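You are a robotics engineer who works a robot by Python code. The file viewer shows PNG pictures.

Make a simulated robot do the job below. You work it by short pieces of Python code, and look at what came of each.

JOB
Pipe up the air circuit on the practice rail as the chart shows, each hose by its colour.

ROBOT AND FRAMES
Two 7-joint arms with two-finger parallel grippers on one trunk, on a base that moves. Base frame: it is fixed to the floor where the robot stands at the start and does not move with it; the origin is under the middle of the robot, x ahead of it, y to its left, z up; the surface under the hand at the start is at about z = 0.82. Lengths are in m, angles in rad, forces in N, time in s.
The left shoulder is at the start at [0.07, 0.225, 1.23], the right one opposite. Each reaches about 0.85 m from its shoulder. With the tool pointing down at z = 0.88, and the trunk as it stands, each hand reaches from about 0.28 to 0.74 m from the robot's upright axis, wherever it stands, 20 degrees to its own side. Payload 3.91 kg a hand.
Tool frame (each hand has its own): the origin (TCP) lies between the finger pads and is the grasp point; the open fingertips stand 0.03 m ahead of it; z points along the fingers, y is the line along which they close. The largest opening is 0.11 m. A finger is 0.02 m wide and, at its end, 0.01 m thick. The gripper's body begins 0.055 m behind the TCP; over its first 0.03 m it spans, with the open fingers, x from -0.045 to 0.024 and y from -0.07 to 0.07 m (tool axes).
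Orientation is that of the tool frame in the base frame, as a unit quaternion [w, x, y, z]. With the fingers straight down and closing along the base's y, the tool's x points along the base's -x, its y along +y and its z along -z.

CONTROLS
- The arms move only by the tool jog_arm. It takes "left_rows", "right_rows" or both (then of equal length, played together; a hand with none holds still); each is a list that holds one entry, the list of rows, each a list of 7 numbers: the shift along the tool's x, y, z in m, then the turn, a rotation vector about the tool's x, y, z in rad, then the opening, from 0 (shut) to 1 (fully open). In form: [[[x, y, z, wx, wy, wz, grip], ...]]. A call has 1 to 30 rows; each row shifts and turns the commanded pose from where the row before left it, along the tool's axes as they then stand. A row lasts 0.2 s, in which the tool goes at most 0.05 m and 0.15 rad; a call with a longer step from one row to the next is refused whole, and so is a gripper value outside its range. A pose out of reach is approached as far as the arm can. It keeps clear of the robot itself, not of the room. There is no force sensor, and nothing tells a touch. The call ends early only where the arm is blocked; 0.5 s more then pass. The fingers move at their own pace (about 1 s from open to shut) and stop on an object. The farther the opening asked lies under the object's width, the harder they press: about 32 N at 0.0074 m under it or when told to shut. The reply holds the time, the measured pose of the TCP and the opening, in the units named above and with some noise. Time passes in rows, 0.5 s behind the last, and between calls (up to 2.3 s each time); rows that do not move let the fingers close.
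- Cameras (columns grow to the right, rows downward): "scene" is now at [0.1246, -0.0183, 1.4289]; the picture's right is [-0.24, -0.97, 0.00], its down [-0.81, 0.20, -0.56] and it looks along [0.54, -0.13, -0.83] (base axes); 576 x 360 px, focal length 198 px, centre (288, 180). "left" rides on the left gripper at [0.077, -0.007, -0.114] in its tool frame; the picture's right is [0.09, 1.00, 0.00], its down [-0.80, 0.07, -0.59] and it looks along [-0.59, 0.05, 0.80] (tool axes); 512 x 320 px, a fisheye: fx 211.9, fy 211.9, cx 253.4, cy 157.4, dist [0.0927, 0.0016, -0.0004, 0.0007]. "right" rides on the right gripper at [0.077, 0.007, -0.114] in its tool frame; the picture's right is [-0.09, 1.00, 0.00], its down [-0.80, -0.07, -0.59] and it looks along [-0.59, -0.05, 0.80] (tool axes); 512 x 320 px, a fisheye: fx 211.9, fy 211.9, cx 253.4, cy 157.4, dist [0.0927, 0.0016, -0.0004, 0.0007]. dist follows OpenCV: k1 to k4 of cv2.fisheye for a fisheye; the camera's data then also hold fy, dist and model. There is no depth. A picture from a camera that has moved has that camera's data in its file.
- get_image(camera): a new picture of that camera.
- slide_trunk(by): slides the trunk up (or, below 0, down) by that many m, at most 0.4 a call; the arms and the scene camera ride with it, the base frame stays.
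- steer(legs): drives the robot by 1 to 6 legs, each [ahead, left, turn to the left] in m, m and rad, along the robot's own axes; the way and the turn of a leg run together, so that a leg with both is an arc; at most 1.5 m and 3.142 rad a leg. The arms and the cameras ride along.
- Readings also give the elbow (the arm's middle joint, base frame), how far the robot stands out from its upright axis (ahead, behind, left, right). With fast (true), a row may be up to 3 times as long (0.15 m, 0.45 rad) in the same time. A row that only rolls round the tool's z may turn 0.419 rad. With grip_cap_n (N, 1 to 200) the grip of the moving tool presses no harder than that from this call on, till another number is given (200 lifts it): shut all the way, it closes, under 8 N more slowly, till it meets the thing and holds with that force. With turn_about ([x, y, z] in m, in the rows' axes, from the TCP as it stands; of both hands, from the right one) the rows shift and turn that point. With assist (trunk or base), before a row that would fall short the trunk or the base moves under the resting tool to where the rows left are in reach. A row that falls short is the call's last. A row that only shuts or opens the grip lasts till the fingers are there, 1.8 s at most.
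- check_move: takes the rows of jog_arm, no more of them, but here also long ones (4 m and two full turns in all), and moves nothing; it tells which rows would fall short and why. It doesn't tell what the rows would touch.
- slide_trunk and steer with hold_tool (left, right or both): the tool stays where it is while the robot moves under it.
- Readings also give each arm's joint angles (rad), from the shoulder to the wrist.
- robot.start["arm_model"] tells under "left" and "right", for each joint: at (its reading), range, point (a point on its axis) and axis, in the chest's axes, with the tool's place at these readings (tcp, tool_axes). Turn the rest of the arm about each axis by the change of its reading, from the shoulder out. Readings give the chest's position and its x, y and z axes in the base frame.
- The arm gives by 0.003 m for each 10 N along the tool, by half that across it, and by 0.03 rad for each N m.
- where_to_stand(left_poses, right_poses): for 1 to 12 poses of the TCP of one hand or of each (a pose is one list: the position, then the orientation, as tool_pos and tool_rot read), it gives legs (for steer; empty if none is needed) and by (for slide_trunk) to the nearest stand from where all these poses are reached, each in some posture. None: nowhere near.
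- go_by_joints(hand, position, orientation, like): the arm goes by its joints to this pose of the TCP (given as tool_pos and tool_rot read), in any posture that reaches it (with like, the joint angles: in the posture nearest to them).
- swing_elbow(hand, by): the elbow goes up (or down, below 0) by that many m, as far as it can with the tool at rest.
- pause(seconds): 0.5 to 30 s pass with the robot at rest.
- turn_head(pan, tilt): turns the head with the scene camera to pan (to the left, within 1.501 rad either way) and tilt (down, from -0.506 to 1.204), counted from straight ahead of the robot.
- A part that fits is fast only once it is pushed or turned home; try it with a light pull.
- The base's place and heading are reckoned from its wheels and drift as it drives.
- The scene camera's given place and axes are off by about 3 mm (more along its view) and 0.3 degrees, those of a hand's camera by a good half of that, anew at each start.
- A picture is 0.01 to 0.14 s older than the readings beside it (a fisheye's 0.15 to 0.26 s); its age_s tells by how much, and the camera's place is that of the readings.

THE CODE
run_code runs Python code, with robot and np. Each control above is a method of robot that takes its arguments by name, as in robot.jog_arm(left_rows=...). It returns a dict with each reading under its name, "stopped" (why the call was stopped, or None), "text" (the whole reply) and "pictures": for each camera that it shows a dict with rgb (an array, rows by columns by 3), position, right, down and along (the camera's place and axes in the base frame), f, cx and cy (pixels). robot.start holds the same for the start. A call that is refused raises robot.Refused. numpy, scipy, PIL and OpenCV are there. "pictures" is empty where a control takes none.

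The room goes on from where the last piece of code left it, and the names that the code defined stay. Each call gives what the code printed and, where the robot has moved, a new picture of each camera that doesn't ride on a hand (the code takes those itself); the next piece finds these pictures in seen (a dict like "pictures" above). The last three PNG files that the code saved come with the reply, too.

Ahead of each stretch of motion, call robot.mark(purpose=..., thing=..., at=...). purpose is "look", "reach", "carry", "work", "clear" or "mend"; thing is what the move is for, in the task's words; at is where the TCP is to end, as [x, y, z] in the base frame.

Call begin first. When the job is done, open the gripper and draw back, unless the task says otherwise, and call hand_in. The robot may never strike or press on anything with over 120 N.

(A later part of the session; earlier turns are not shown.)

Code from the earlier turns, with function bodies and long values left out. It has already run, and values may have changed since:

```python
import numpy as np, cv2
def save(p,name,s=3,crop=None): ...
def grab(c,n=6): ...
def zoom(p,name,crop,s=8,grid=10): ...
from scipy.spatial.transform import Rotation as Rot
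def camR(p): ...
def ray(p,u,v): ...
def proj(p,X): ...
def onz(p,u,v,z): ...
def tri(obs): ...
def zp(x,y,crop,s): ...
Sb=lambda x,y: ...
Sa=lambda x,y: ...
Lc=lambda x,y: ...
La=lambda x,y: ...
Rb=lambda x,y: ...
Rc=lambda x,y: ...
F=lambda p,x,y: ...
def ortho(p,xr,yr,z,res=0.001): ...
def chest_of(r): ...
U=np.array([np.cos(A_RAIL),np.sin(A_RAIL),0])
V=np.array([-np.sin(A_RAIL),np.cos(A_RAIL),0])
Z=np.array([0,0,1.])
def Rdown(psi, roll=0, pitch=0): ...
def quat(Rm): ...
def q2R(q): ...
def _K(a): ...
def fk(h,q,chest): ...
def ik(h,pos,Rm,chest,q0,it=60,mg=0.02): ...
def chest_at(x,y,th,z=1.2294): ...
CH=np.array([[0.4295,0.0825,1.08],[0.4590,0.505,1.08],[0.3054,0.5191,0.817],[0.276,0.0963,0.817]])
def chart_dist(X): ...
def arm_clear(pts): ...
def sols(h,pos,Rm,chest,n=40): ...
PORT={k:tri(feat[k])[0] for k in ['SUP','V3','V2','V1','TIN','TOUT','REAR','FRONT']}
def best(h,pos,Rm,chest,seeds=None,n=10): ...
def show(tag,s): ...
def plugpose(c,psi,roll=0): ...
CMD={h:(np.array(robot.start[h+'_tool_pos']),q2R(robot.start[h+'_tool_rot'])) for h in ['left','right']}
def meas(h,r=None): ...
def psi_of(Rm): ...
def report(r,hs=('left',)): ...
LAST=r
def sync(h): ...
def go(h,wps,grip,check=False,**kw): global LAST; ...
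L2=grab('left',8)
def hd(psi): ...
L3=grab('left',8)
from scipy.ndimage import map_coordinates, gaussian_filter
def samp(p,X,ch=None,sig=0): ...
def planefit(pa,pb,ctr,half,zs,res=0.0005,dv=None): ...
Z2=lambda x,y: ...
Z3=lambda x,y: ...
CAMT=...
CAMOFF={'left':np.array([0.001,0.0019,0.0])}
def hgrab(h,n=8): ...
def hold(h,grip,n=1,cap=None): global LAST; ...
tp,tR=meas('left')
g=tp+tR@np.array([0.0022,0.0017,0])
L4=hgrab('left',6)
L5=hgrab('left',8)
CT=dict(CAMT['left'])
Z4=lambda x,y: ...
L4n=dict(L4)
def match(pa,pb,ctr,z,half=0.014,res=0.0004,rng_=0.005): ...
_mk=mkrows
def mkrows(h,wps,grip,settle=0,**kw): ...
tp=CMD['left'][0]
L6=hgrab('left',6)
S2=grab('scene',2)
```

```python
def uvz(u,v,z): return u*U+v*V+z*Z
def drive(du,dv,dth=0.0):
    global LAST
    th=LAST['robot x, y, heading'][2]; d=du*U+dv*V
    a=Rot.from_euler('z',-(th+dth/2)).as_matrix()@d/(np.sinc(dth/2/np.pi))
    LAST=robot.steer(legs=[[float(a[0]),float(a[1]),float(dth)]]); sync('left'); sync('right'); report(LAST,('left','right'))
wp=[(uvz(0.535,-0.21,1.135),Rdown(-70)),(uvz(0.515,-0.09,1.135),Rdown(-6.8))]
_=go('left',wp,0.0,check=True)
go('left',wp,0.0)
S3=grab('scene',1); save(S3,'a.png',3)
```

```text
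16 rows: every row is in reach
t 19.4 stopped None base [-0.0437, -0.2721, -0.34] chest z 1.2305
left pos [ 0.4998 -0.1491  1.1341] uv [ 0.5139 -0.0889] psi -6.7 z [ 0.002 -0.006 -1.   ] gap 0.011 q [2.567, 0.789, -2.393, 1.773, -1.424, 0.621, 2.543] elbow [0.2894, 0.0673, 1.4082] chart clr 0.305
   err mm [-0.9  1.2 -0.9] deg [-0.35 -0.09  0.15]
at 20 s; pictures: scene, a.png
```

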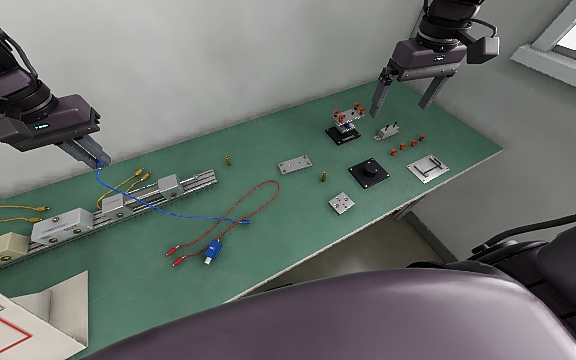

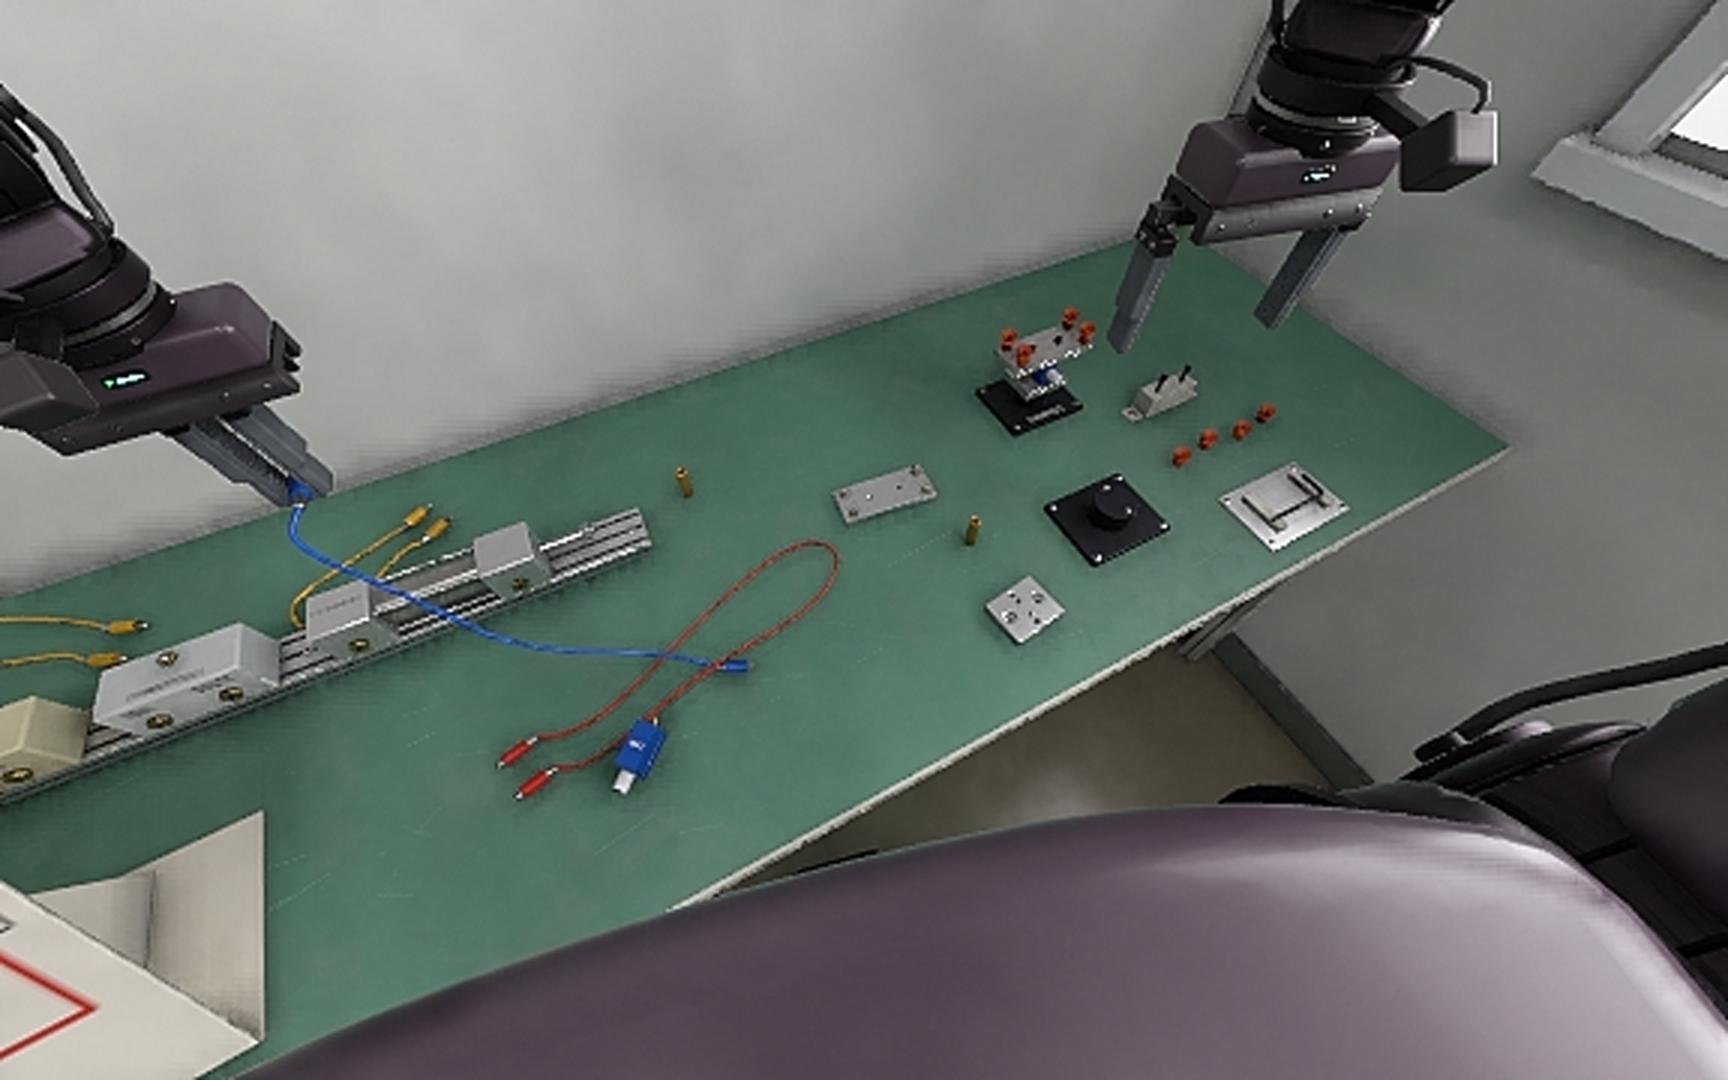

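```python
bx,by,bt=LAST['robot x, y, heading']; Rb_=Rot.from_euler('z',bt).as_matrix()
torob=lambda X:Rb_.T@(X-np.array([bx,by,0]))
for nm,p,px in [('L6 colL',L6,(200,272)),('L6 colR',L6,(300,385)),('L6 rail1',L6,(200,335)),('L6 rail2',L6,(220,393)),('L2 colR',L2,(783,500)),('L6 chest low',L6,(232,710)),('L6 chest low2',L6,(35,435)),('L6 chest',L6,(190,850))]:
    o=torob(p['position']); d=Rb_.T@ray(*F(p,*px))
    print(nm,[ (o+d*(x-o[0])/d[0]).round(3).tolist() for x in (-0.15,-0.1,-0.05,0,0.05,0.1,0.14)])
for (bu,bv,th) in [(0.04,0.03,-0.34),(0.07,0.03,-0.34),(0.07,0.0,-0.34)]:
    b=uvz(bu,bv,0); ch=chest_at(b[0],b[1],th); print('---',bu,bv,th)
    for k in ['SUP','V3','V1','TIN','REAR','FRONT']: show(k,best('left',PORT[k]-0.025*U+0.028*Z,Rdown(-6.8),ch,n=6))
    show('free',best('left',*plugpose(uvz(0.48,0.0,0.826),-100),ch,n=6))
    show('y1a',best('left',*plugpose([0.7328,0.2045,0.826],-120),ch,n=6))
    show('y2a',best('left',*plugpose([0.7125,-0.1298,0.826],-65),ch,n=6))
    show('y2a -12',best('left',*plugpose([0.7125,-0.1298,0.826],-65,-12),ch,n=6))
```

```text
L6 colL [[-0.15, 0.072, 0.661], [-0.1, 0.084, 0.707], [-0.05, 0.095, 0.754], [0.0, 0.107, 0.8], [0.05, 0.118, 0.847], [0.1, 0.13, 0.893], [0.14, 0.139, 0.93]]
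L6 colR [[-0.15, -0.123, 0.571], [-0.1, -0.095, 0.624], [-0.05, -0.068, 0.678], [0.0, -0.041, 0.732], [0.05, -0.013, 0.785], [0.1, 0.014, 0.839], [0.14, 0.036, 0.882]]
L6 rail1 [[-0.15, 0.011, 0.695], [-0.1, 0.027, 0.739], [-0.05, 0.044, 0.782], [0.0, 0.061, 0.826], [0.05, 0.077, 0.869], [0.1, 0.094, 0.913], [0.14, 0.107, 0.948]]
L6 rail2 [[-0.15, -0.059, 0.702], [-0.1, -0.037, 0.745], [-0.05, -0.015, 0.788], [0.0, 0.008, 0.831], [0.05, 0.03, 0.874], [0.1, 0.052, 0.917], [0.14, 0.07, 0.952]]
L2 colR [[-0.15, -0.079, 0.372], [-0.1, -0.077, 0.434], [-0.05, -0.075, 0.496], [0.0, -0.073, 0.559], [0.05, -0.07, 0.621], [0.1, -0.068, 0.683], [0.14, -0.066, 0.733]]
L6 chest low [[-0.15, -0.35, 0.923], [-0.1, -0.305, 0.948], [-0.05, -0.259, 0.974], [0.0, -0.213, 0.999], [0.05, -0.167, 1.024], [0.1, -0.121, 1.049], [0.14, -0.085, 1.069]]
L6 chest low2 [[-0.15, 0.029, 0.92], [-0.1, 0.044, 0.946], [-0.05, 0.059, 0.971], [0.0, 0.074, 0.997], [0.05, 0.089, 1.022], [0.1, 0.104, 1.047], [0.14, 0.116, 1.068]]
L6 chest [[-0.15, -0.396, 1.081], [-0.1, -0.346, 1.093], [-0.05, -0.297, 1.106], [-0.0, -0.247, 1.118], [0.05, -0.198, 1.13], [0.1, -0.148, 1.143], [0.14, -0.109, 1.153]]
--- 0.04 0.03 -0.34
SUP ([1.68, 1.44, -2.03, 1.12, -1.26, 0.16, 1.49], 'elb', [0.34, 0.47, 1.23], 'clr 0.106 m 0.20')
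V3 ([1.74, 1.4, -2.05, 1.63, -1.27, 0.01, 2.02], 'elb', [0.35, 0.47, 1.23], 'clr 0.110 m 0.20')
V1 ([1.59, 1.24, -1.88, 1.75, -1.29, -0.04, 2.3], 'elb', [0.39, 0.44, 1.23], 'clr 0.113 m 0.17')
TIN ([1.58, 0.97, -1.86, 1.78, -1.3, -0.05, 2.59], 'elb', [0.44, 0.38, 1.23], 'clr 0.124 m 0.17')
REAR ([1.6, 0.44, -1.89, 1.55, -1.27, 0.04, 2.9], 'elb', [0.49, 0.23, 1.23], 'clr 0.138 m 0.10')
FRONT ([1.84, -0.23, -2.4, 1.16, -0.8, 0.58, -2.98], 'elb', [0.42, 0.04, 1.29], 'clr 0.201 m 0.02')
free ([1.65, 0.35, -2.06, 1.71, -1.11, 0.01, 1.52], 'elb', [0.48, 0.2, 1.24], 'clr 0.107 m 0.36')
y1a ([1.74, 0.58, -2.55, 1.0, -0.84, 0.56, 0.39], 'elb', [0.48, 0.27, 1.26], 'clr 0.167 m 0.02')
y2a none
y2a -12 none
--- 0.07 0.03 -0.34
SUP ([1.75, 1.56, -2.06, 1.25, -1.28, 0.09, 1.5], 'elb', [0.34, 0.49, 1.22], 'clr 0.104 m 0.18')
V3 ([2.08, 1.48, -2.4, 1.75, -1.25, -0.01, 2.05], 'elb', [0.36, 0.48, 1.24], 'clr 0.113 m 0.17')
V1 ([1.9, 1.27, -2.25, 1.89, -1.2, -0.02, 2.38], 'elb', [0.41, 0.44, 1.25], 'clr 0.126 m 0.27')
TIN ([1.69, 1.0, -2.0, 1.91, -1.24, -0.05, 2.68], 'elb', [0.46, 0.38, 1.24], 'clr 0.132 m 0.23')
REAR ([2.06, 0.15, -2.55, 1.77, -0.63, 0.33, -2.96], 'elb', [0.48, 0.15, 1.36], 'clr 0.157 m 0.02')
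FRONT ([1.83, -0.18, -2.28, 1.26, -0.9, 0.46, -2.98], 'elb', [0.46, 0.05, 1.29], 'clr 0.199 m 0.02')
free ([1.66, 0.34, -2.07, 1.81, -1.1, -0.02, 1.61], 'elb', [0.51, 0.19, 1.25], 'clr 0.115 m 0.37')
y1a ([1.59, 0.78, -2.07, 1.1, -1.14, 0.23, 0.18], 'elb', [0.49, 0.32, 1.23], 'clr 0.146 m 0.33')
y2a ([1.25, -0.14, -0.4, 0.08, -0.96, -1.15, 0.38], 'elb', [0.47, 0.07, 1.16], 'clr 0.084 m 0.05')
y2a -12 ([1.42, -0.23, -2.11, 0.32, -1.22, 0.21, 1.45], 'elb', [0.45, 0.04, 1.18], 'clr 0.107 m 0.17')
--- 0.07 0.0 -0.34
SUP ([1.54, 1.53, -1.87, 1.12, -1.28, 0.14, 1.4], 'elb', [0.34, 0.45, 1.22], 'clr 0.105 m 0.19')
V3 ([2.04, 1.53, -2.33, 1.69, -1.28, -0.01, 1.95], 'elb', [0.34, 0.45, 1.23], 'clr 0.108 m 0.19')
V1 ([1.71, 1.37, -2.02, 1.85, -1.27, -0.05, 2.26], 'elb', [0.38, 0.43, 1.23], 'clr 0.115 m 0.19')
TIN ([1.97, 0.99, -2.37, 1.94, -1.07, 0.04, 2.66], 'elb', [0.45, 0.36, 1.28], 'clr 0.131 m 0.19')
REAR ([1.54, 0.58, -1.8, 1.72, -1.33, -0.06, 2.93], 'elb', [0.51, 0.23, 1.22], 'clr 0.140 m 0.08')
FRONT ([1.86, -0.09, -2.29, 1.38, -0.87, 0.42, -2.98], 'elb', [0.47, 0.05, 1.3], 'clr 0.204 m 0.03')
free ([1.65, 0.45, -2.07, 1.88, -1.11, -0.06, 1.56], 'elb', [0.51, 0.2, 1.24], 'clr 0.114 m 0.36')
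y1a ([1.8, 0.72, -2.55, 1.16, -0.85, 0.46, 0.35], 'elb', [0.49, 0.28, 1.27], 'clr 0.179 m 0.02')
y2a ([1.46, -0.17, -2.39, 0.34, -1.11, 0.69, 1.5], 'elb', [0.46, 0.02, 1.18], 'clr 0.116 m 0.18')
y2a -12 ([1.59, -0.08, -2.37, 0.75, -1.03, 0.36, 1.75], 'elb', [0.48, 0.05, 1.22], 'clr 0.144 m 0.20')
at 20 s; pictures: none, as the robot has not moved
```

```python
drive(0.09,0.275)
LAST=robot.turn_head(pan=0.45,tilt=1.0)
S4=grab('scene',3); save(S4,'a.png',3); L7=hgrab('left',8); save(L7,'b.png',3)
```

```text
t 22.3 stopped None base [0.0765, -0.0141, -0.342] chest z 1.2295
left pos [0.6183 0.1059 1.1353] uv [0.6014 0.1784] psi -7.2 z [ 0.002 -0.002 -1.   ] gap 0.011 q [2.567, 0.789, -2.393, 1.773, -1.424, 0.62, 2.539] elbow [0.4108, 0.3221, 1.4075] chart clr 0.260
right pos [ 0.3638 -0.4794  1.184 ] uv [ 0.418 -0.433] psi -19.7 z [ 0.001  0.004 -1.   ] gap 0.1101 q [-0.197, 2.428, 0.389, 1.855, -1.353, 0.817, 2.215] elbow [0.06, -0.4498, 1.4549] chart clr 0.513
at 27 s; pictures: scene, a.png, b.png
```

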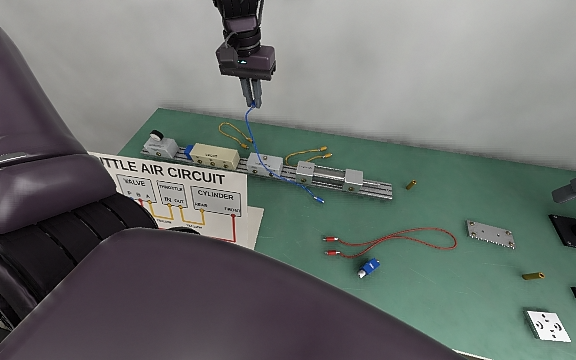

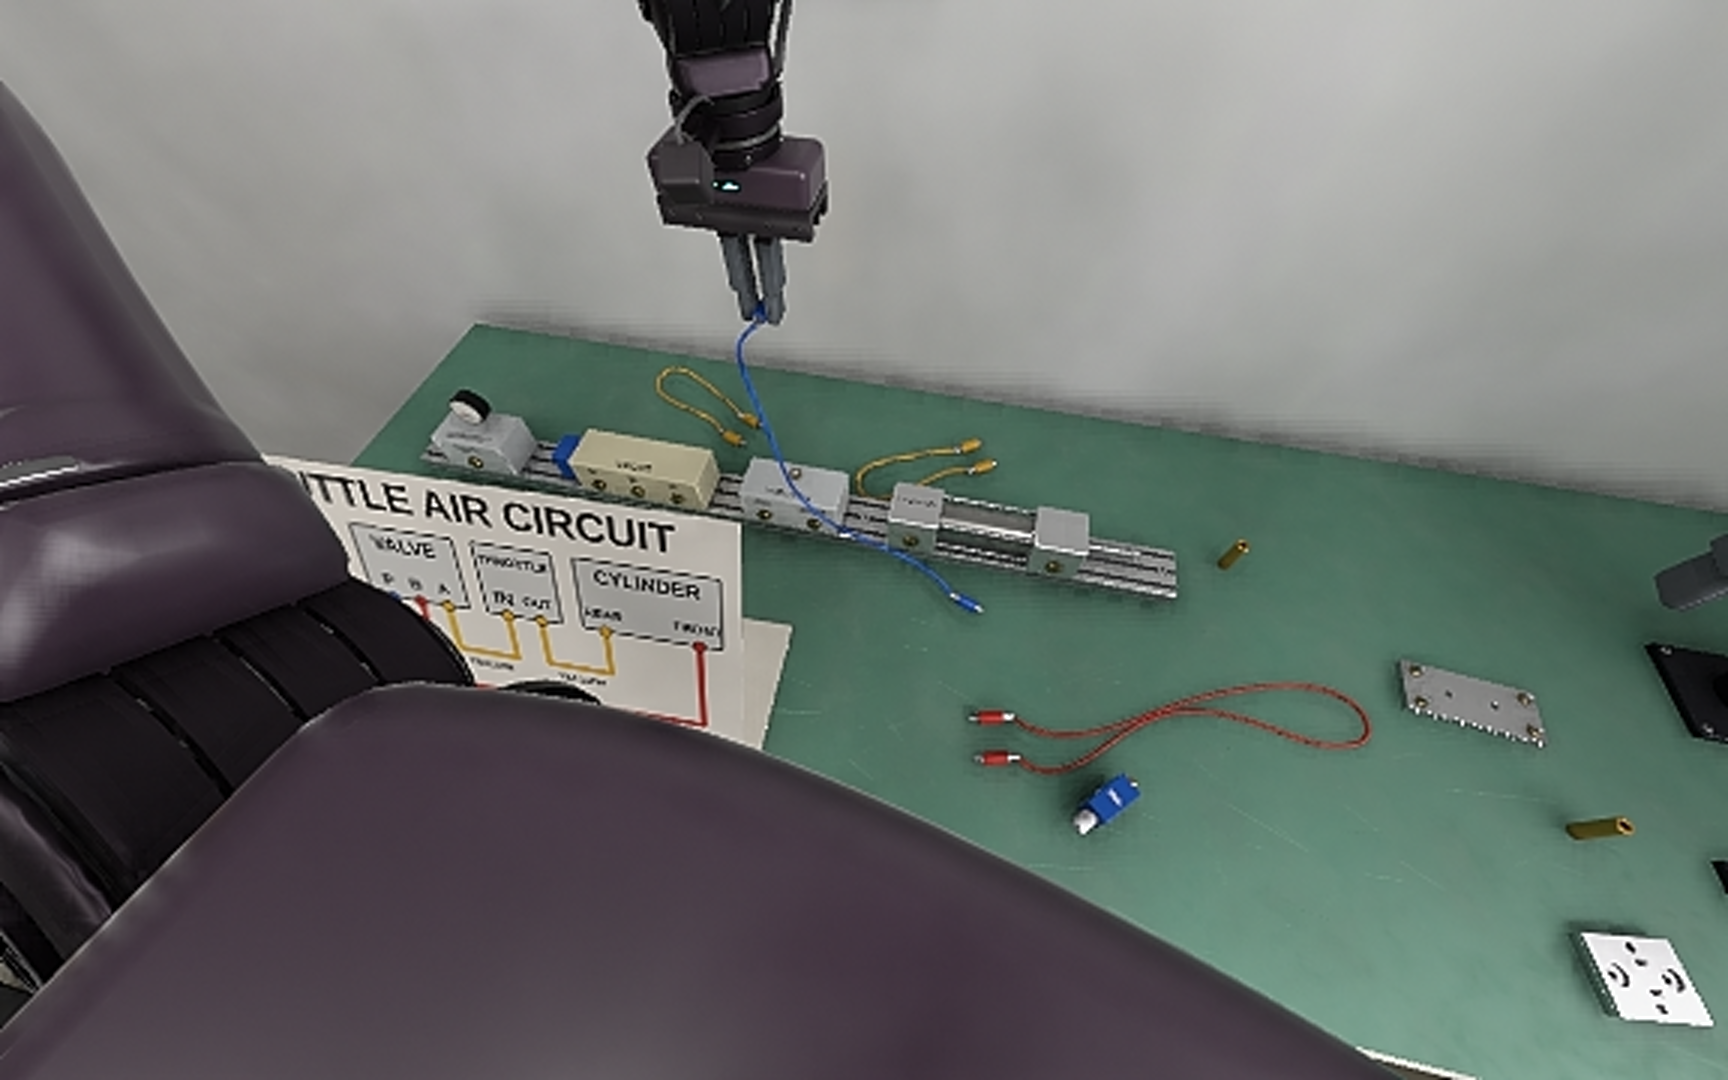

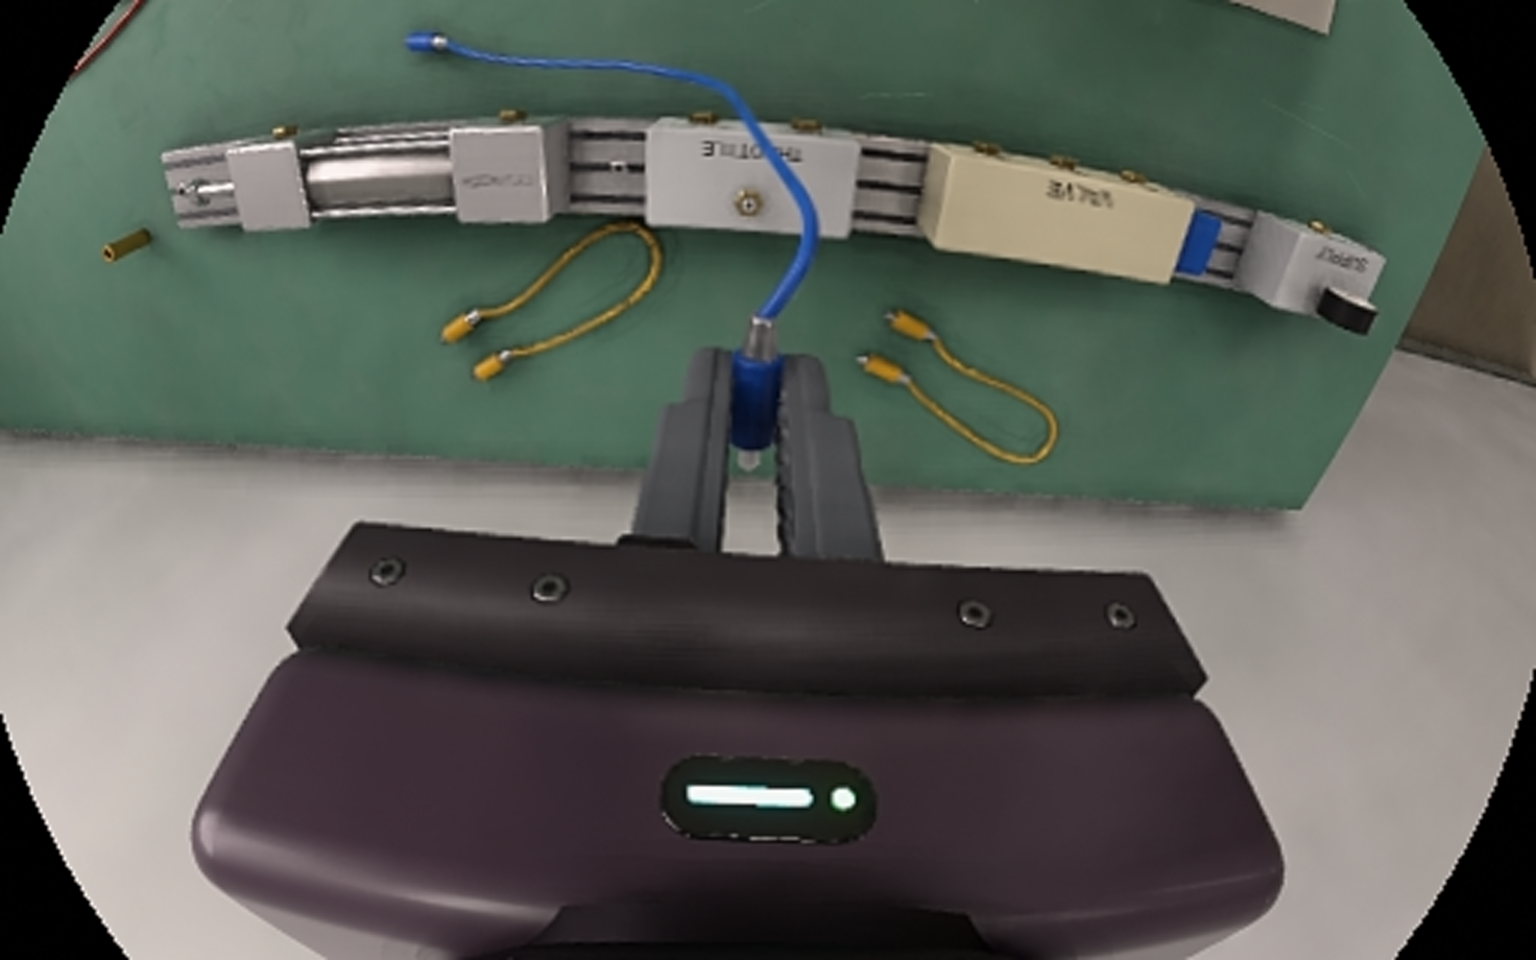

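```python
zoom(S4,'a.png',(135,120,295,190),10); zoom(L7,'b.png',(200,20,470,120),6); zoom(L7,'c.png',(40,0,230,90),8)
f2={'SUP':[F(S4,476,462),F(L7,1319,226)],'V3':[F(S4,597,485),F(L7,1133,177)],'V2':[F(S4,637,491),F(L7,1063,163)],'V1':[F(S4,677,498),F(L7,988,149)],
'TIN':[F(S4,765,514),F(L7,806,126)],'TOUT':[F(S4,814,523),F(L7,704,118)],'REAR':[F(S4,910,540),F(L7,512,116)],'FRONT':[F(S4,1053,565),F(L7,285,132)],
'screw':[F(S4,795,472),F(L7,748,203)],'free':[F(S4,967,603),F(L7,420,42)],'y1a':[F(S4,734,438),F(L7,910,325)],'y1b':[F(S4,750,420),F(L7,882,368)],'y2a':[F(S4,984,466),F(L7,459,328)],'y2b':[F(S4,970,445),F(L7,488,368)]}
for k,o in f2.items():
    X,e=tri(o); print(k,X,'uv',np.round([X@U,X@V],4),e, (X-PORT[k]) if k in PORT else '')
print(onz(*F(S4,742,523),1.081),CH[0])
```

```text
SUP [0.6223 0.5065 0.8604] uv [0.558  0.5766] [[-0.3, -0.3], [-0.3, -0.1]] [-0.0123  0.0006  0.0082]
V3 [0.606  0.3467 0.8546] uv [0.5607 0.416 ] [[0.1, 0.0], [0.1, 0.0]] [-0.008   0.0102 -0.0002]
V2 [0.6006 0.2948 0.857 ] uv [0.5615 0.3639] [[-0.1, -0.0], [-0.1, 0.0]] [-0.0077  0.0083  0.0019]
V1 [0.5949 0.2447 0.8576] uv [0.5617 0.3134] [[-0.4, -0.0], [-0.2, 0.0]] [-0.0081  0.0074  0.0032]
TIN [0.5831 0.1356 0.8568] uv [0.5629 0.2037] [[-0.3, 0.1], [-0.1, 0.1]] [-0.0066  0.0067  0.0016]
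TOUT [0.5762 0.0768 0.8566] uv [0.5631 0.1445] [[-0.3, 0.1], [-0.2, 0.1]] [-0.0074  0.0066  0.0022]
REAR [ 0.5635 -0.0366  0.8589] uv [0.5639 0.0304] [[-0.0, 0.0], [-0.0, 0.0]] [-0.0062  0.0067  0.0032]
FRONT [ 0.5454 -0.195   0.8622] uv [ 0.5646 -0.129 ] [[0.0, -0.0], [0.0, -0.0]] [-0.0052  0.0075  0.0034]
screw [0.6198 0.1015 0.894 ] uv [0.6035 0.1742] [[0.0, -0.0], [0.0, -0.0]] 
free [ 0.5087 -0.1059  0.822 ] uv [ 0.5176 -0.045 ] [[-0.3, 0.2], [-0.2, 0.1]] 
y1a [0.727  0.2127 0.8211] uv [0.6967 0.2973] [[-0.4, 0.1], [-0.2, 0.1]] 
y1b [0.7603 0.1942 0.8242] uv [0.7319 0.2829] [[0.3, -0.1], [0.1, -0.1]] 
y2a [ 0.7124 -0.1265  0.8215] uv [ 0.7224 -0.0412] [[-0.1, 0.1], [-0.0, 0.1]] 
y2b [ 0.7456 -0.1087  0.8256] uv [ 0.7532 -0.0196] [[0.3, -0.3], [0.1, -0.2]] 
[0.4223 0.0871 1.081 ] [0.4295 0.0825 1.08  ]
at 27 s; pictures: a.png, b.png, c.png
```

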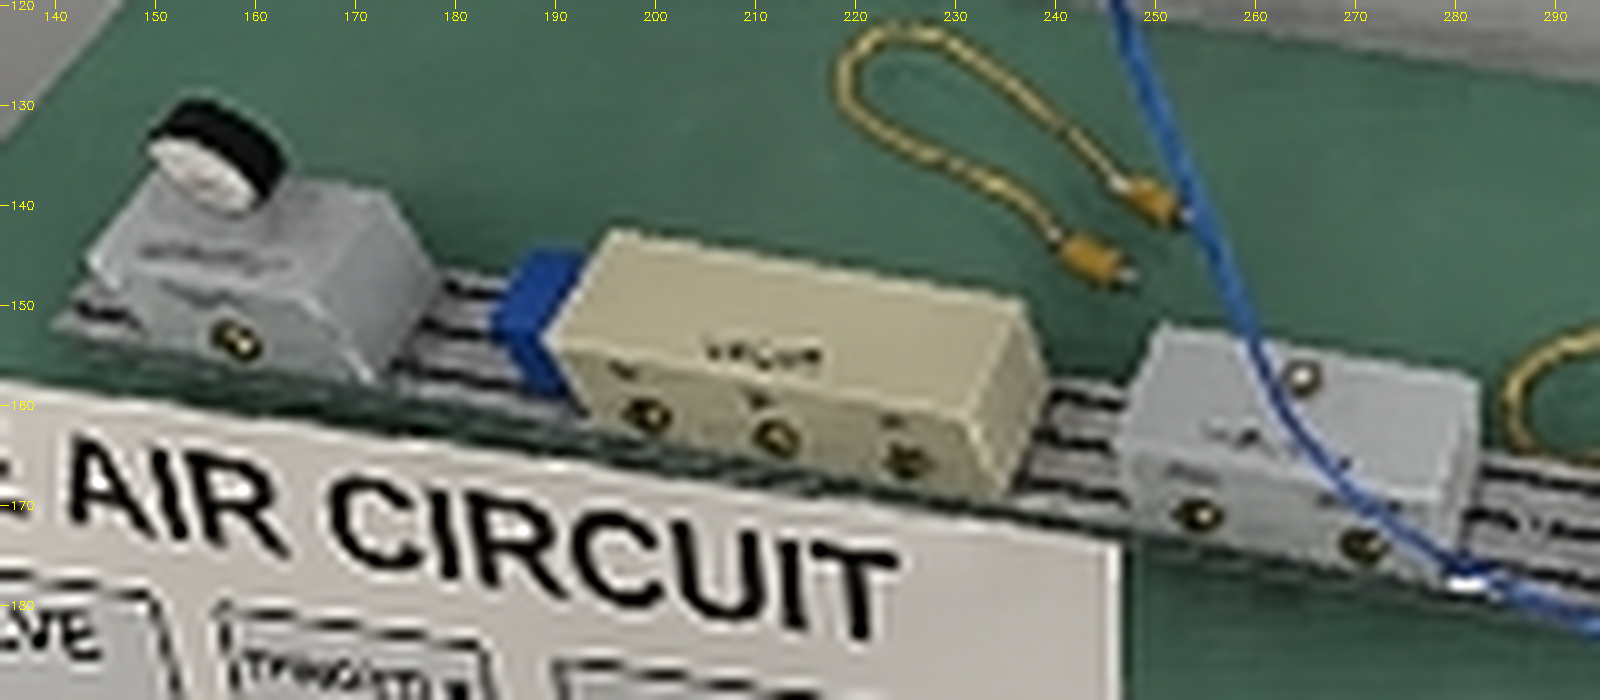

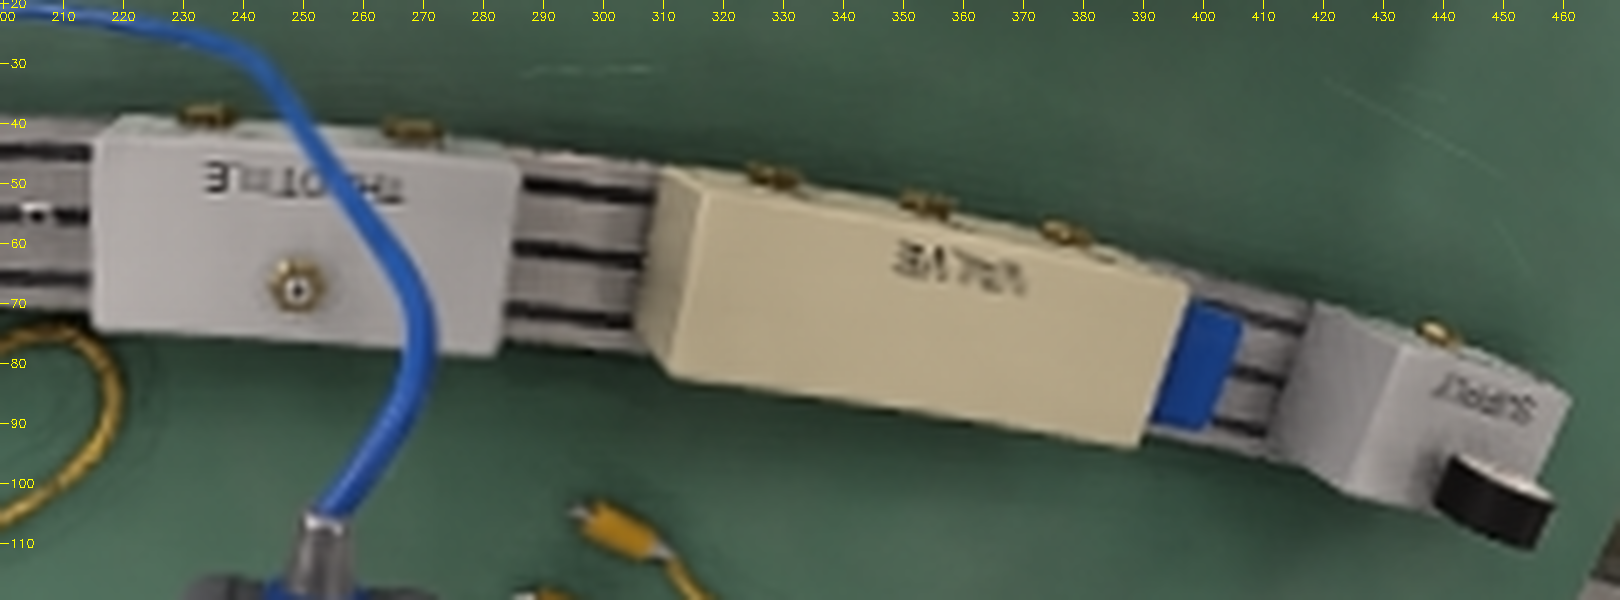

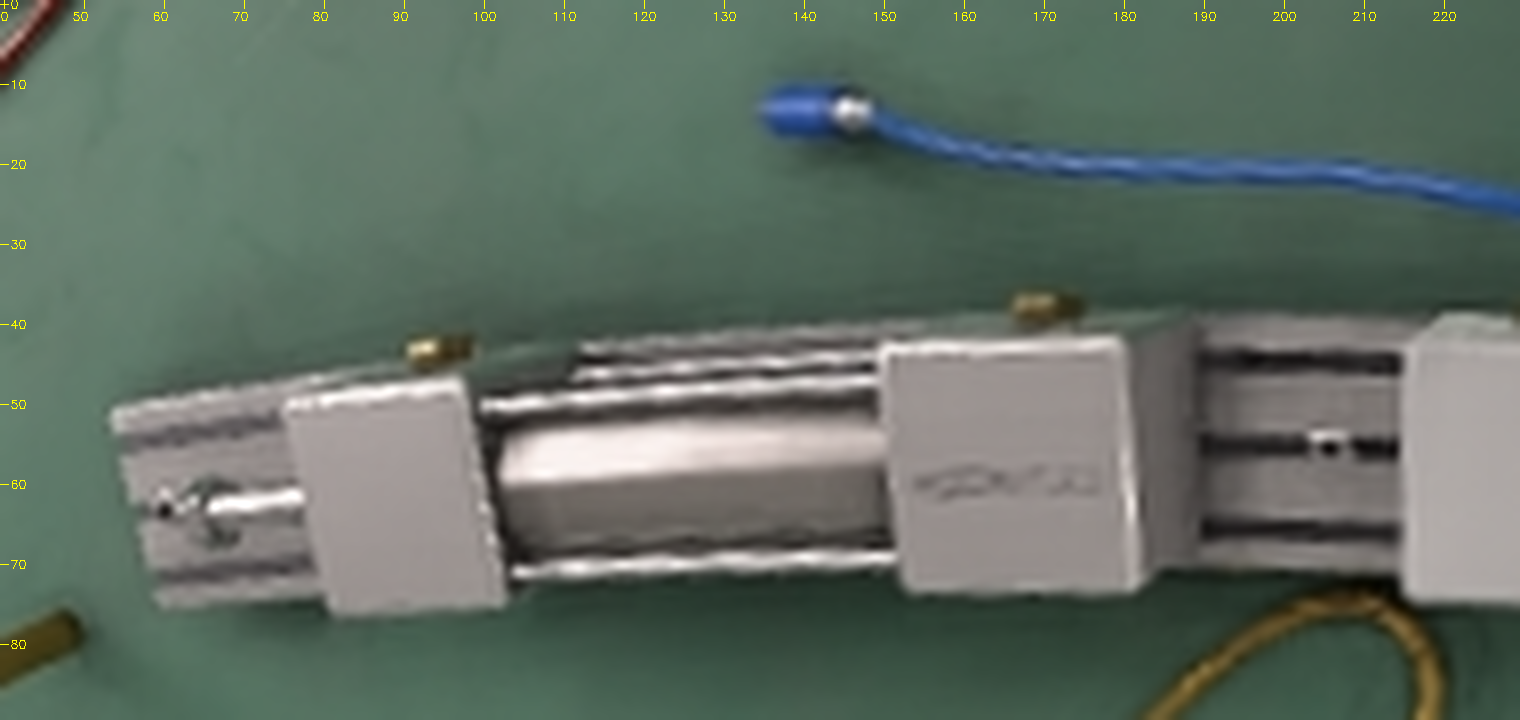

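```python
tp,tR=L6['tp'],L6['tR']
o=tR.T@(S2['position']-tp)
for px in [(210,312),(268,336),(290,290),(235,262),(216,262),(230,250),(392,385),(420,430),(568,350),(565,382),(350,290),(500,265),(235,160),(400,100),(492,225)]:
    d=tR.T@ray(*F(S2,*px)); print(px,[(o+d*(y-o[1])/d[1]).round(3).tolist() for y in (-0.03,-0.007,0.015)])
print(o)
for px in [(450,405),(490,410),(462,392)]: pass
print('gauge',tri([F(S4,470,404),F(L7,1348,310)]), 'supply top',tri([F(S4,430,437),F(L7,1384,260)]),'valve top',tri([F(S4,569,460),F(L7,1193,200)]))
```

```text
(210, 312) [[0.09, -0.03, -0.133], [0.111, -0.007, -0.119], [0.131, 0.015, -0.106]]
(268, 336) [[0.075, -0.03, -0.118], [0.096, -0.007, -0.103], [0.115, 0.015, -0.089]]
(290, 290) [[0.048, -0.03, -0.141], [0.066, -0.007, -0.128], [0.083, 0.015, -0.115]]
(235, 262) [[0.06, -0.03, -0.156], [0.079, -0.007, -0.144], [0.097, 0.015, -0.133]]
(216, 262) [[0.067, -0.03, -0.157], [0.087, -0.007, -0.145], [0.106, 0.015, -0.133]]
(230, 250) [[0.057, -0.03, -0.161], [0.076, -0.007, -0.15], [0.094, 0.015, -0.139]]
(392, 385) [[0.039, -0.03, -0.081], [0.056, -0.007, -0.063], [0.073, 0.015, -0.046]]
(420, 430) [[0.044, -0.03, -0.046], [0.062, -0.007, -0.026], [0.079, 0.015, -0.006]]
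(568, 350) [[-0.062, -0.03, -0.093], [-0.053, -0.007, -0.076], [-0.044, 0.015, -0.06]]
(565, 382) [[-0.052, -0.03, -0.071], [-0.042, -0.007, -0.053], [-0.032, 0.015, -0.035]]
(350, 290) [[0.022, -0.03, -0.138], [0.038, -0.007, -0.125], [0.054, 0.015, -0.112]]
(500, 265) [[-0.051, -0.03, -0.145], [-0.04, -0.007, -0.132], [-0.03, 0.015, -0.119]]
(235, 160) [[0.027, -0.03, -0.196], [0.043, -0.007, -0.188], [0.059, 0.015, -0.179]]
(400, 100) [[-0.047, -0.03, -0.213], [-0.036, -0.007, -0.206], [-0.026, 0.015, -0.199]]
(492, 225) [[-0.057, -0.03, -0.164], [-0.047, -0.007, -0.152], [-0.037, 0.015, -0.141]]
[-0.1857 -0.3258 -0.3096]
gauge (array([0.663 , 0.4988, 0.9191]), [[-0.2, -0.2], [-0.1, -0.1]]) supply top (array([0.6335, 0.5538, 0.8878]), [[-0.2, -0.2], [-0.2, -0.1]]) valve top (array([0.6092, 0.3662, 0.8958]), [[-0.2, -0.1], [-0.1, -0.0]])
at 27 s; pictures: none, as the robot has not moved
```

```python
CH=CH+np.array([-0.007,0.006,0.002])
PSI=-6.4
def body_pts(p,Rm):
    B=[[x,y,z] for x in (0.06,0.105) for y in (-0.032,0.032) for z in (-0.10,-0.13,-0.155)]+[[x,y,z] for x in (-0.047,0.03) for y in (-0.078,0.078) for z in (-0.055,-0.11)]+[[0.05*np.cos(a),0.05*np.sin(a),z] for a in np.arange(0,6.2,0.7) for z in (-0.14,-0.18,-0.22)]
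    return np.array(B)@Rm.T+p
def plan(h,wps,grip,**kw):
    poses=go(h,wps,grip,check=True,**kw); q=np.array(LAST[h+'_joint angles']); ch=chest_of(LAST); cs=[];cb=[]
    for p,Rm in poses:
        q,ok=ik(h,p,Rm,ch,q,30,0.005); pts=fk(h,q,ch)[0]; cs.append(arm_clear(pts) if ok else -1); cb.append(chart_dist(body_pts(p,Rm)).min())
    print('  min arm-axis clr %.3f, hand clr %.3f'%(min(cs),min(cb)),'end q',q.round(2),'elbow',pts[3].round(2))
robot.mark(purpose='carry',thing='blue hose',at=[float(x) for x in uvz(0.53,0.414,0.882)])
wp=[(uvz(0.575,0.29,1.02),Rdown(PSI)),(uvz(0.54,0.362,0.93),Rdown(PSI))]
plan('left',wp,0.0,settle=2)
go('left',wp,0.0,settle=2)
L8=hgrab('left',10); save(L8,'a.png',3)
```

```text
11 rows: every row is in reach
  min arm-axis clr 0.133, hand clr 0.036 end q [ 2.43  1.55 -2.56  1.85 -1.44 -0.02  2.1 ] elbow [0.34 0.45 1.23]
t 29.8 stopped None base [0.0767, -0.0138, -0.342] chest z 1.2279
left pos [0.5815 0.2943 0.929 ] uv [0.5426 0.3611] psi -6.5 z [-0.    -0.008 -1.   ] gap 0.011 q [2.443, 1.559, -2.562, 1.855, -1.449, -0.021, 2.091] elbow [0.3406, 0.45, 1.2298] chart clr 0.131
   err mm [ 2.4 -1.2 -1. ] deg [-0.46  0.03 -0.14]
at 30 s; pictures: scene, a.png
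```

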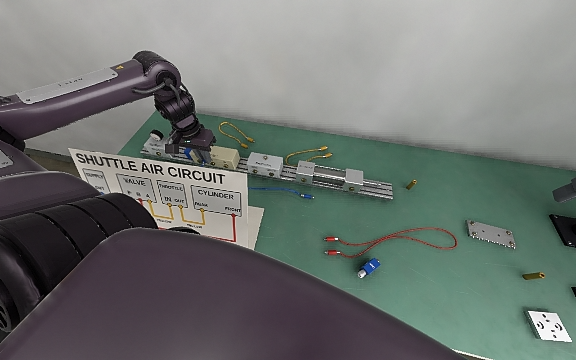

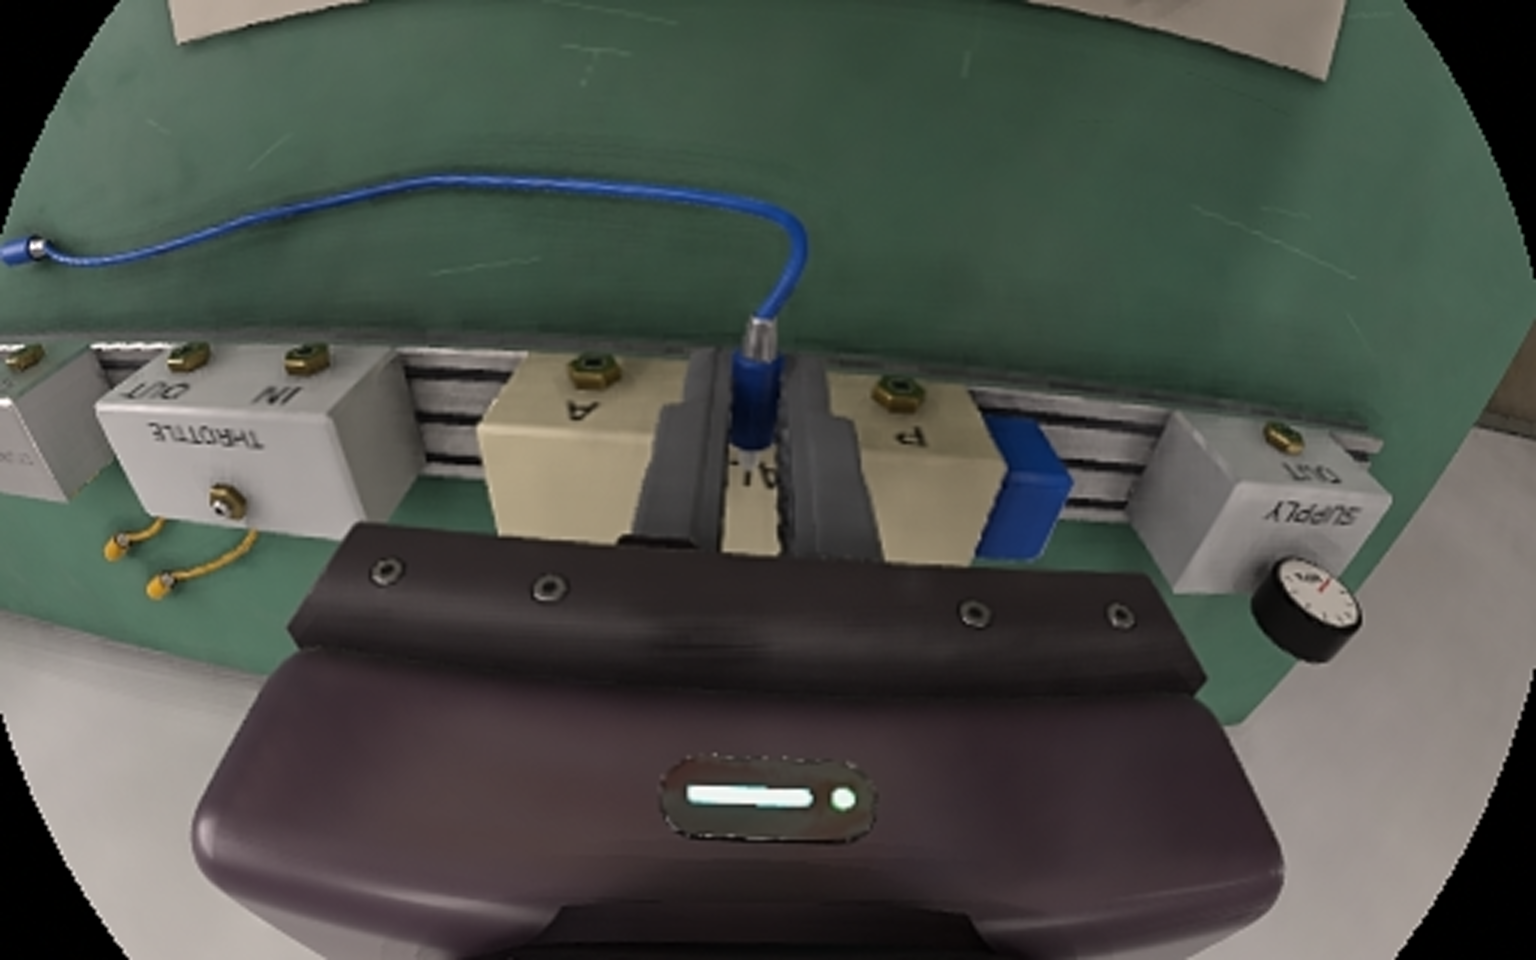

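```python
zoom(L8,'a.png',(280,115,320,155),25,5); zoom(L8,'b.png',(180,108,220,148),25,5); zoom(L8,'c.png',(228,100,278,165),16,5)
```

```text
at 30 s; pictures: a.png, b.png, c.png
```

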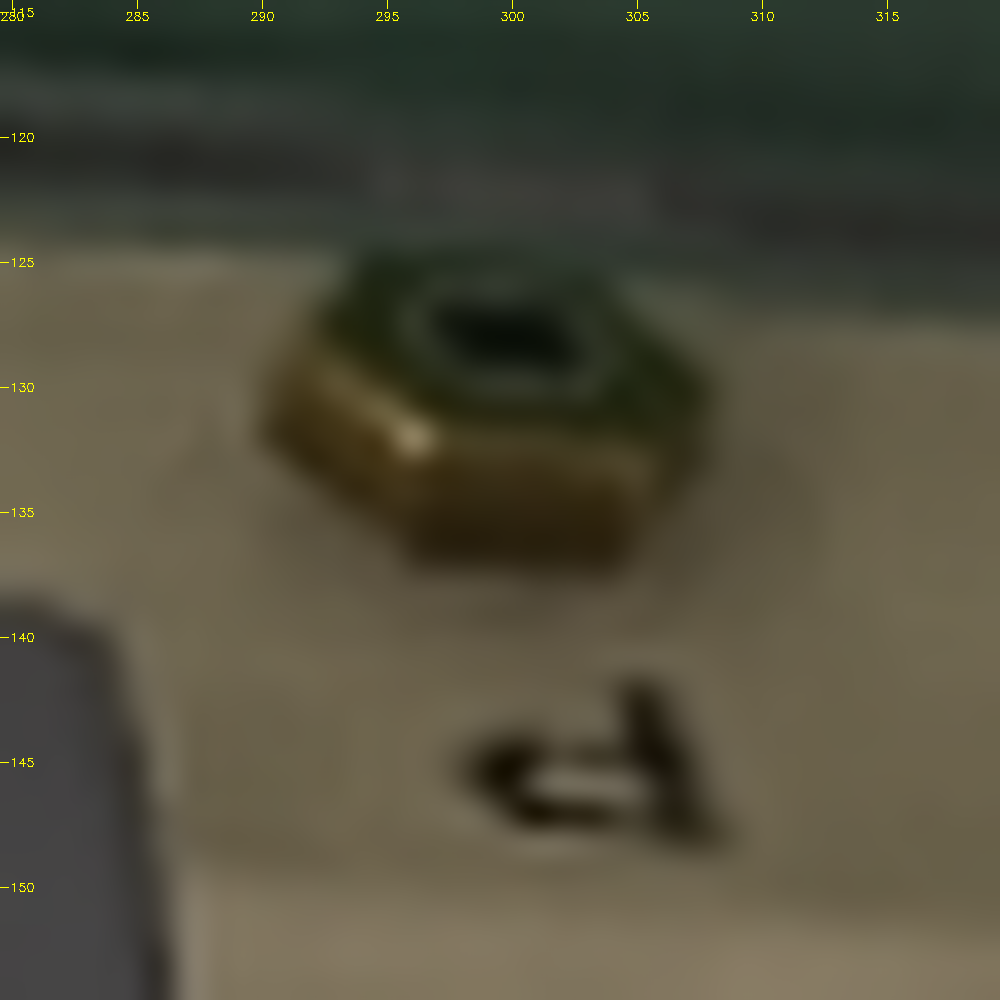

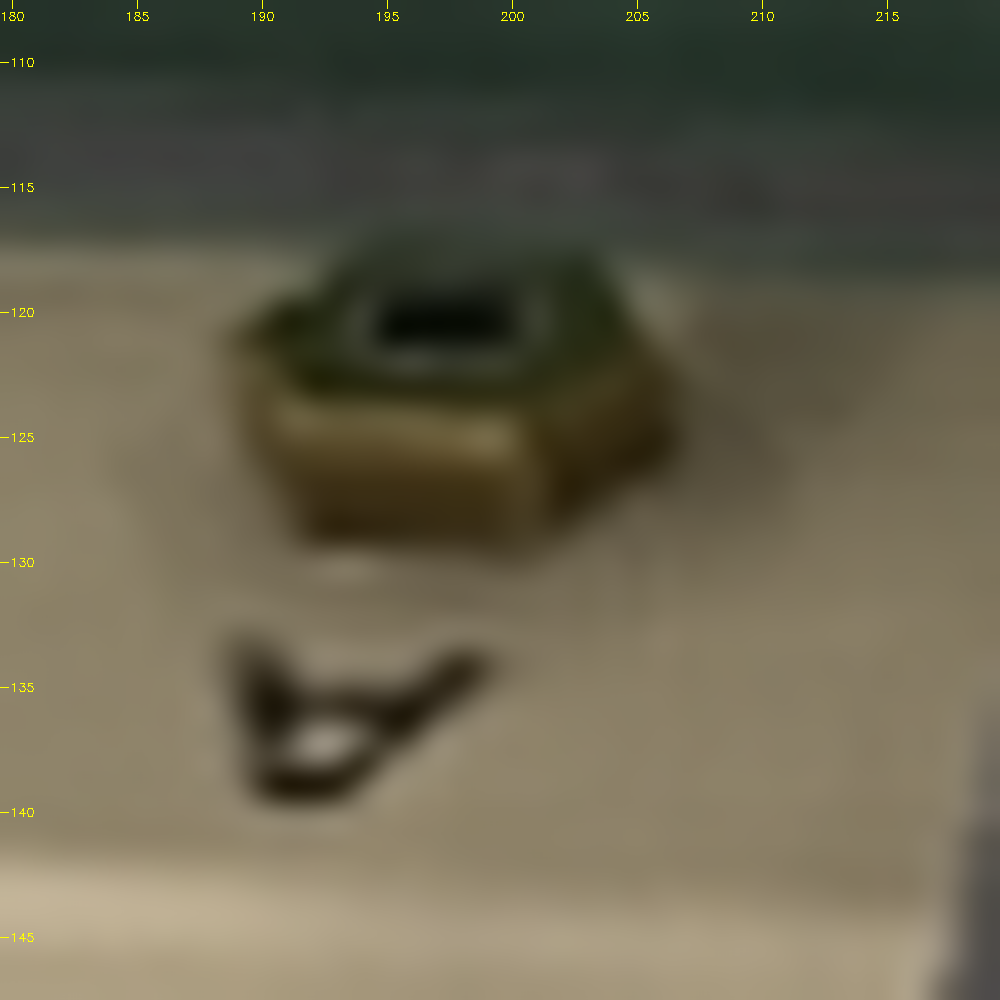

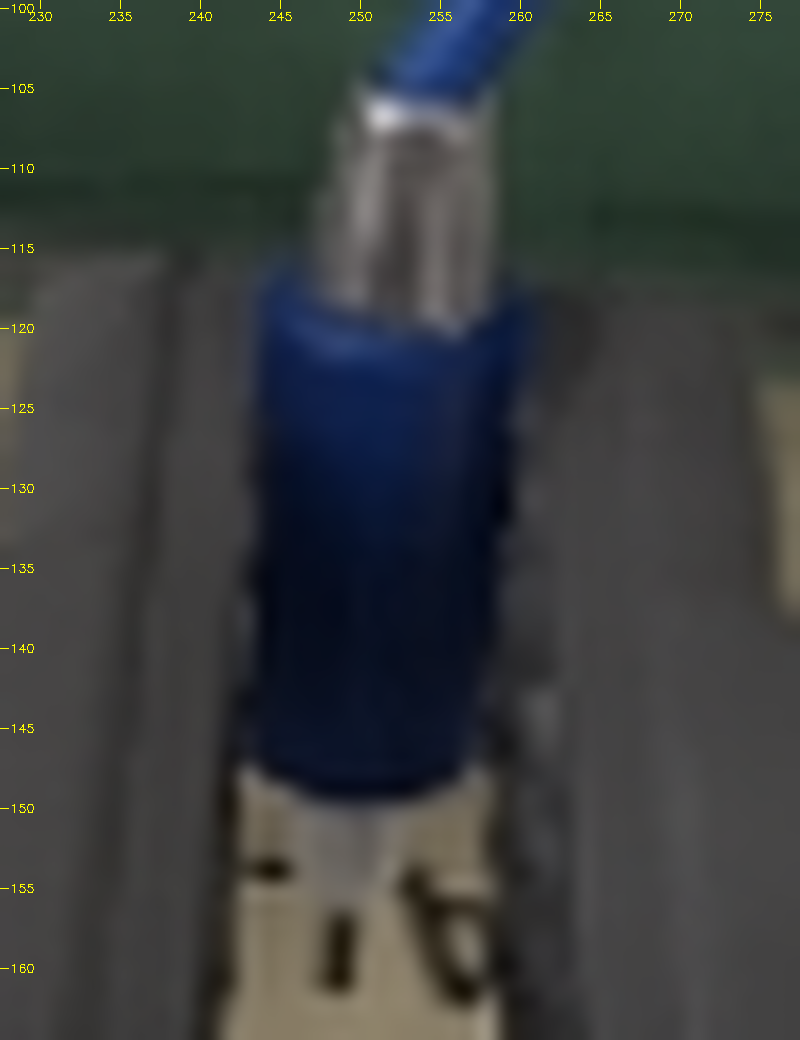

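```python
def uv_(X): return np.array([X@U,X@V,X[2]])
dP=ray(L8,299.6,127.9); dA=ray(L8,197.3,120.4); o=L8['position']
for z in [0.855,0.857,0.859,0.861]:
    a=onz(L8,299.6,127.9,z); b=onz(L8,197.3,120.4,z); print(z,uv_(a),uv_(b),np.linalg.norm(a-b),np.degrees(np.arctan2(-(a-b)[0],(a-b)[1])))
for k,px in [('TIN',(306,352)),('TOUT',(187,349)),('SUP',(1284,431))]: print(k,uv_(onz(*F(L8,*px),0.857)))
pP=onz(L8,299.6,127.9,0.857)
```

```text
0.855 [0.5605 0.4117 0.855 ] [0.5617 0.3085 0.855 ] 0.10324285922275792 -6.14242784155177
0.857 [0.5595 0.4111 0.857 ] [0.5606 0.309  0.857 ] 0.10214502357504283 -6.142427841551781
0.859 [0.5584 0.4105 0.859 ] [0.5596 0.3095 0.859 ] 0.10104718792732774 -6.142427841551855
0.861 [0.5574 0.41   0.861 ] [0.5586 0.31   0.861 ] 0.09994935227961262 -6.142427841551806
TIN [0.5619 0.1985 0.857 ]
TOUT [0.5619 0.1381 0.857 ]
SUP [0.5582 0.5786 0.857 ]
at 30 s; pictures: none, as the robot has not moved
```

```python
PSI=-6.3
sync('left')
wp=[(uvz(0.530,0.395,0.908),Rdown(PSI)),(uvz(0.5275,0.410,0.8845),Rdown(PSI))]
plan('left',wp,0.0,vmax=0.02,settle=2)
go('left',wp,0.0,vmax=0.02,settle=2)
L9=hgrab('left',12); save(L9,'a.png',3); zoom(L9,'b.png',(228,135,272,180),22,5); zoom(L9,'c.png',(100,130,215,180),14,5)
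```

```text
7 rows: every row is in reach
  min arm-axis clr 0.092, hand clr 0.033 end q [ 2.37  1.67 -2.56  1.75 -1.39 -0.11  1.91] elbow [0.32 0.46 1.2 ]
t 31.4 stopped None base [0.0767, -0.0138, -0.342] chest z 1.2307
left pos [0.5703 0.3451 0.8844] uv [0.5254 0.4102] psi -6.2 z [-0.002  0.004 -1.   ] gap 0.011 q [2.211, 1.679, -2.417, 1.761, -1.379, -0.105, 1.909] elbow [0.3125, 0.4607, 1.2074] chart clr 0.094
   err mm [-2.   0.4 -0.1] deg [0.24 0.1  0.11]
at 31 s; pictures: scene, a.png, b.png, c.png
```

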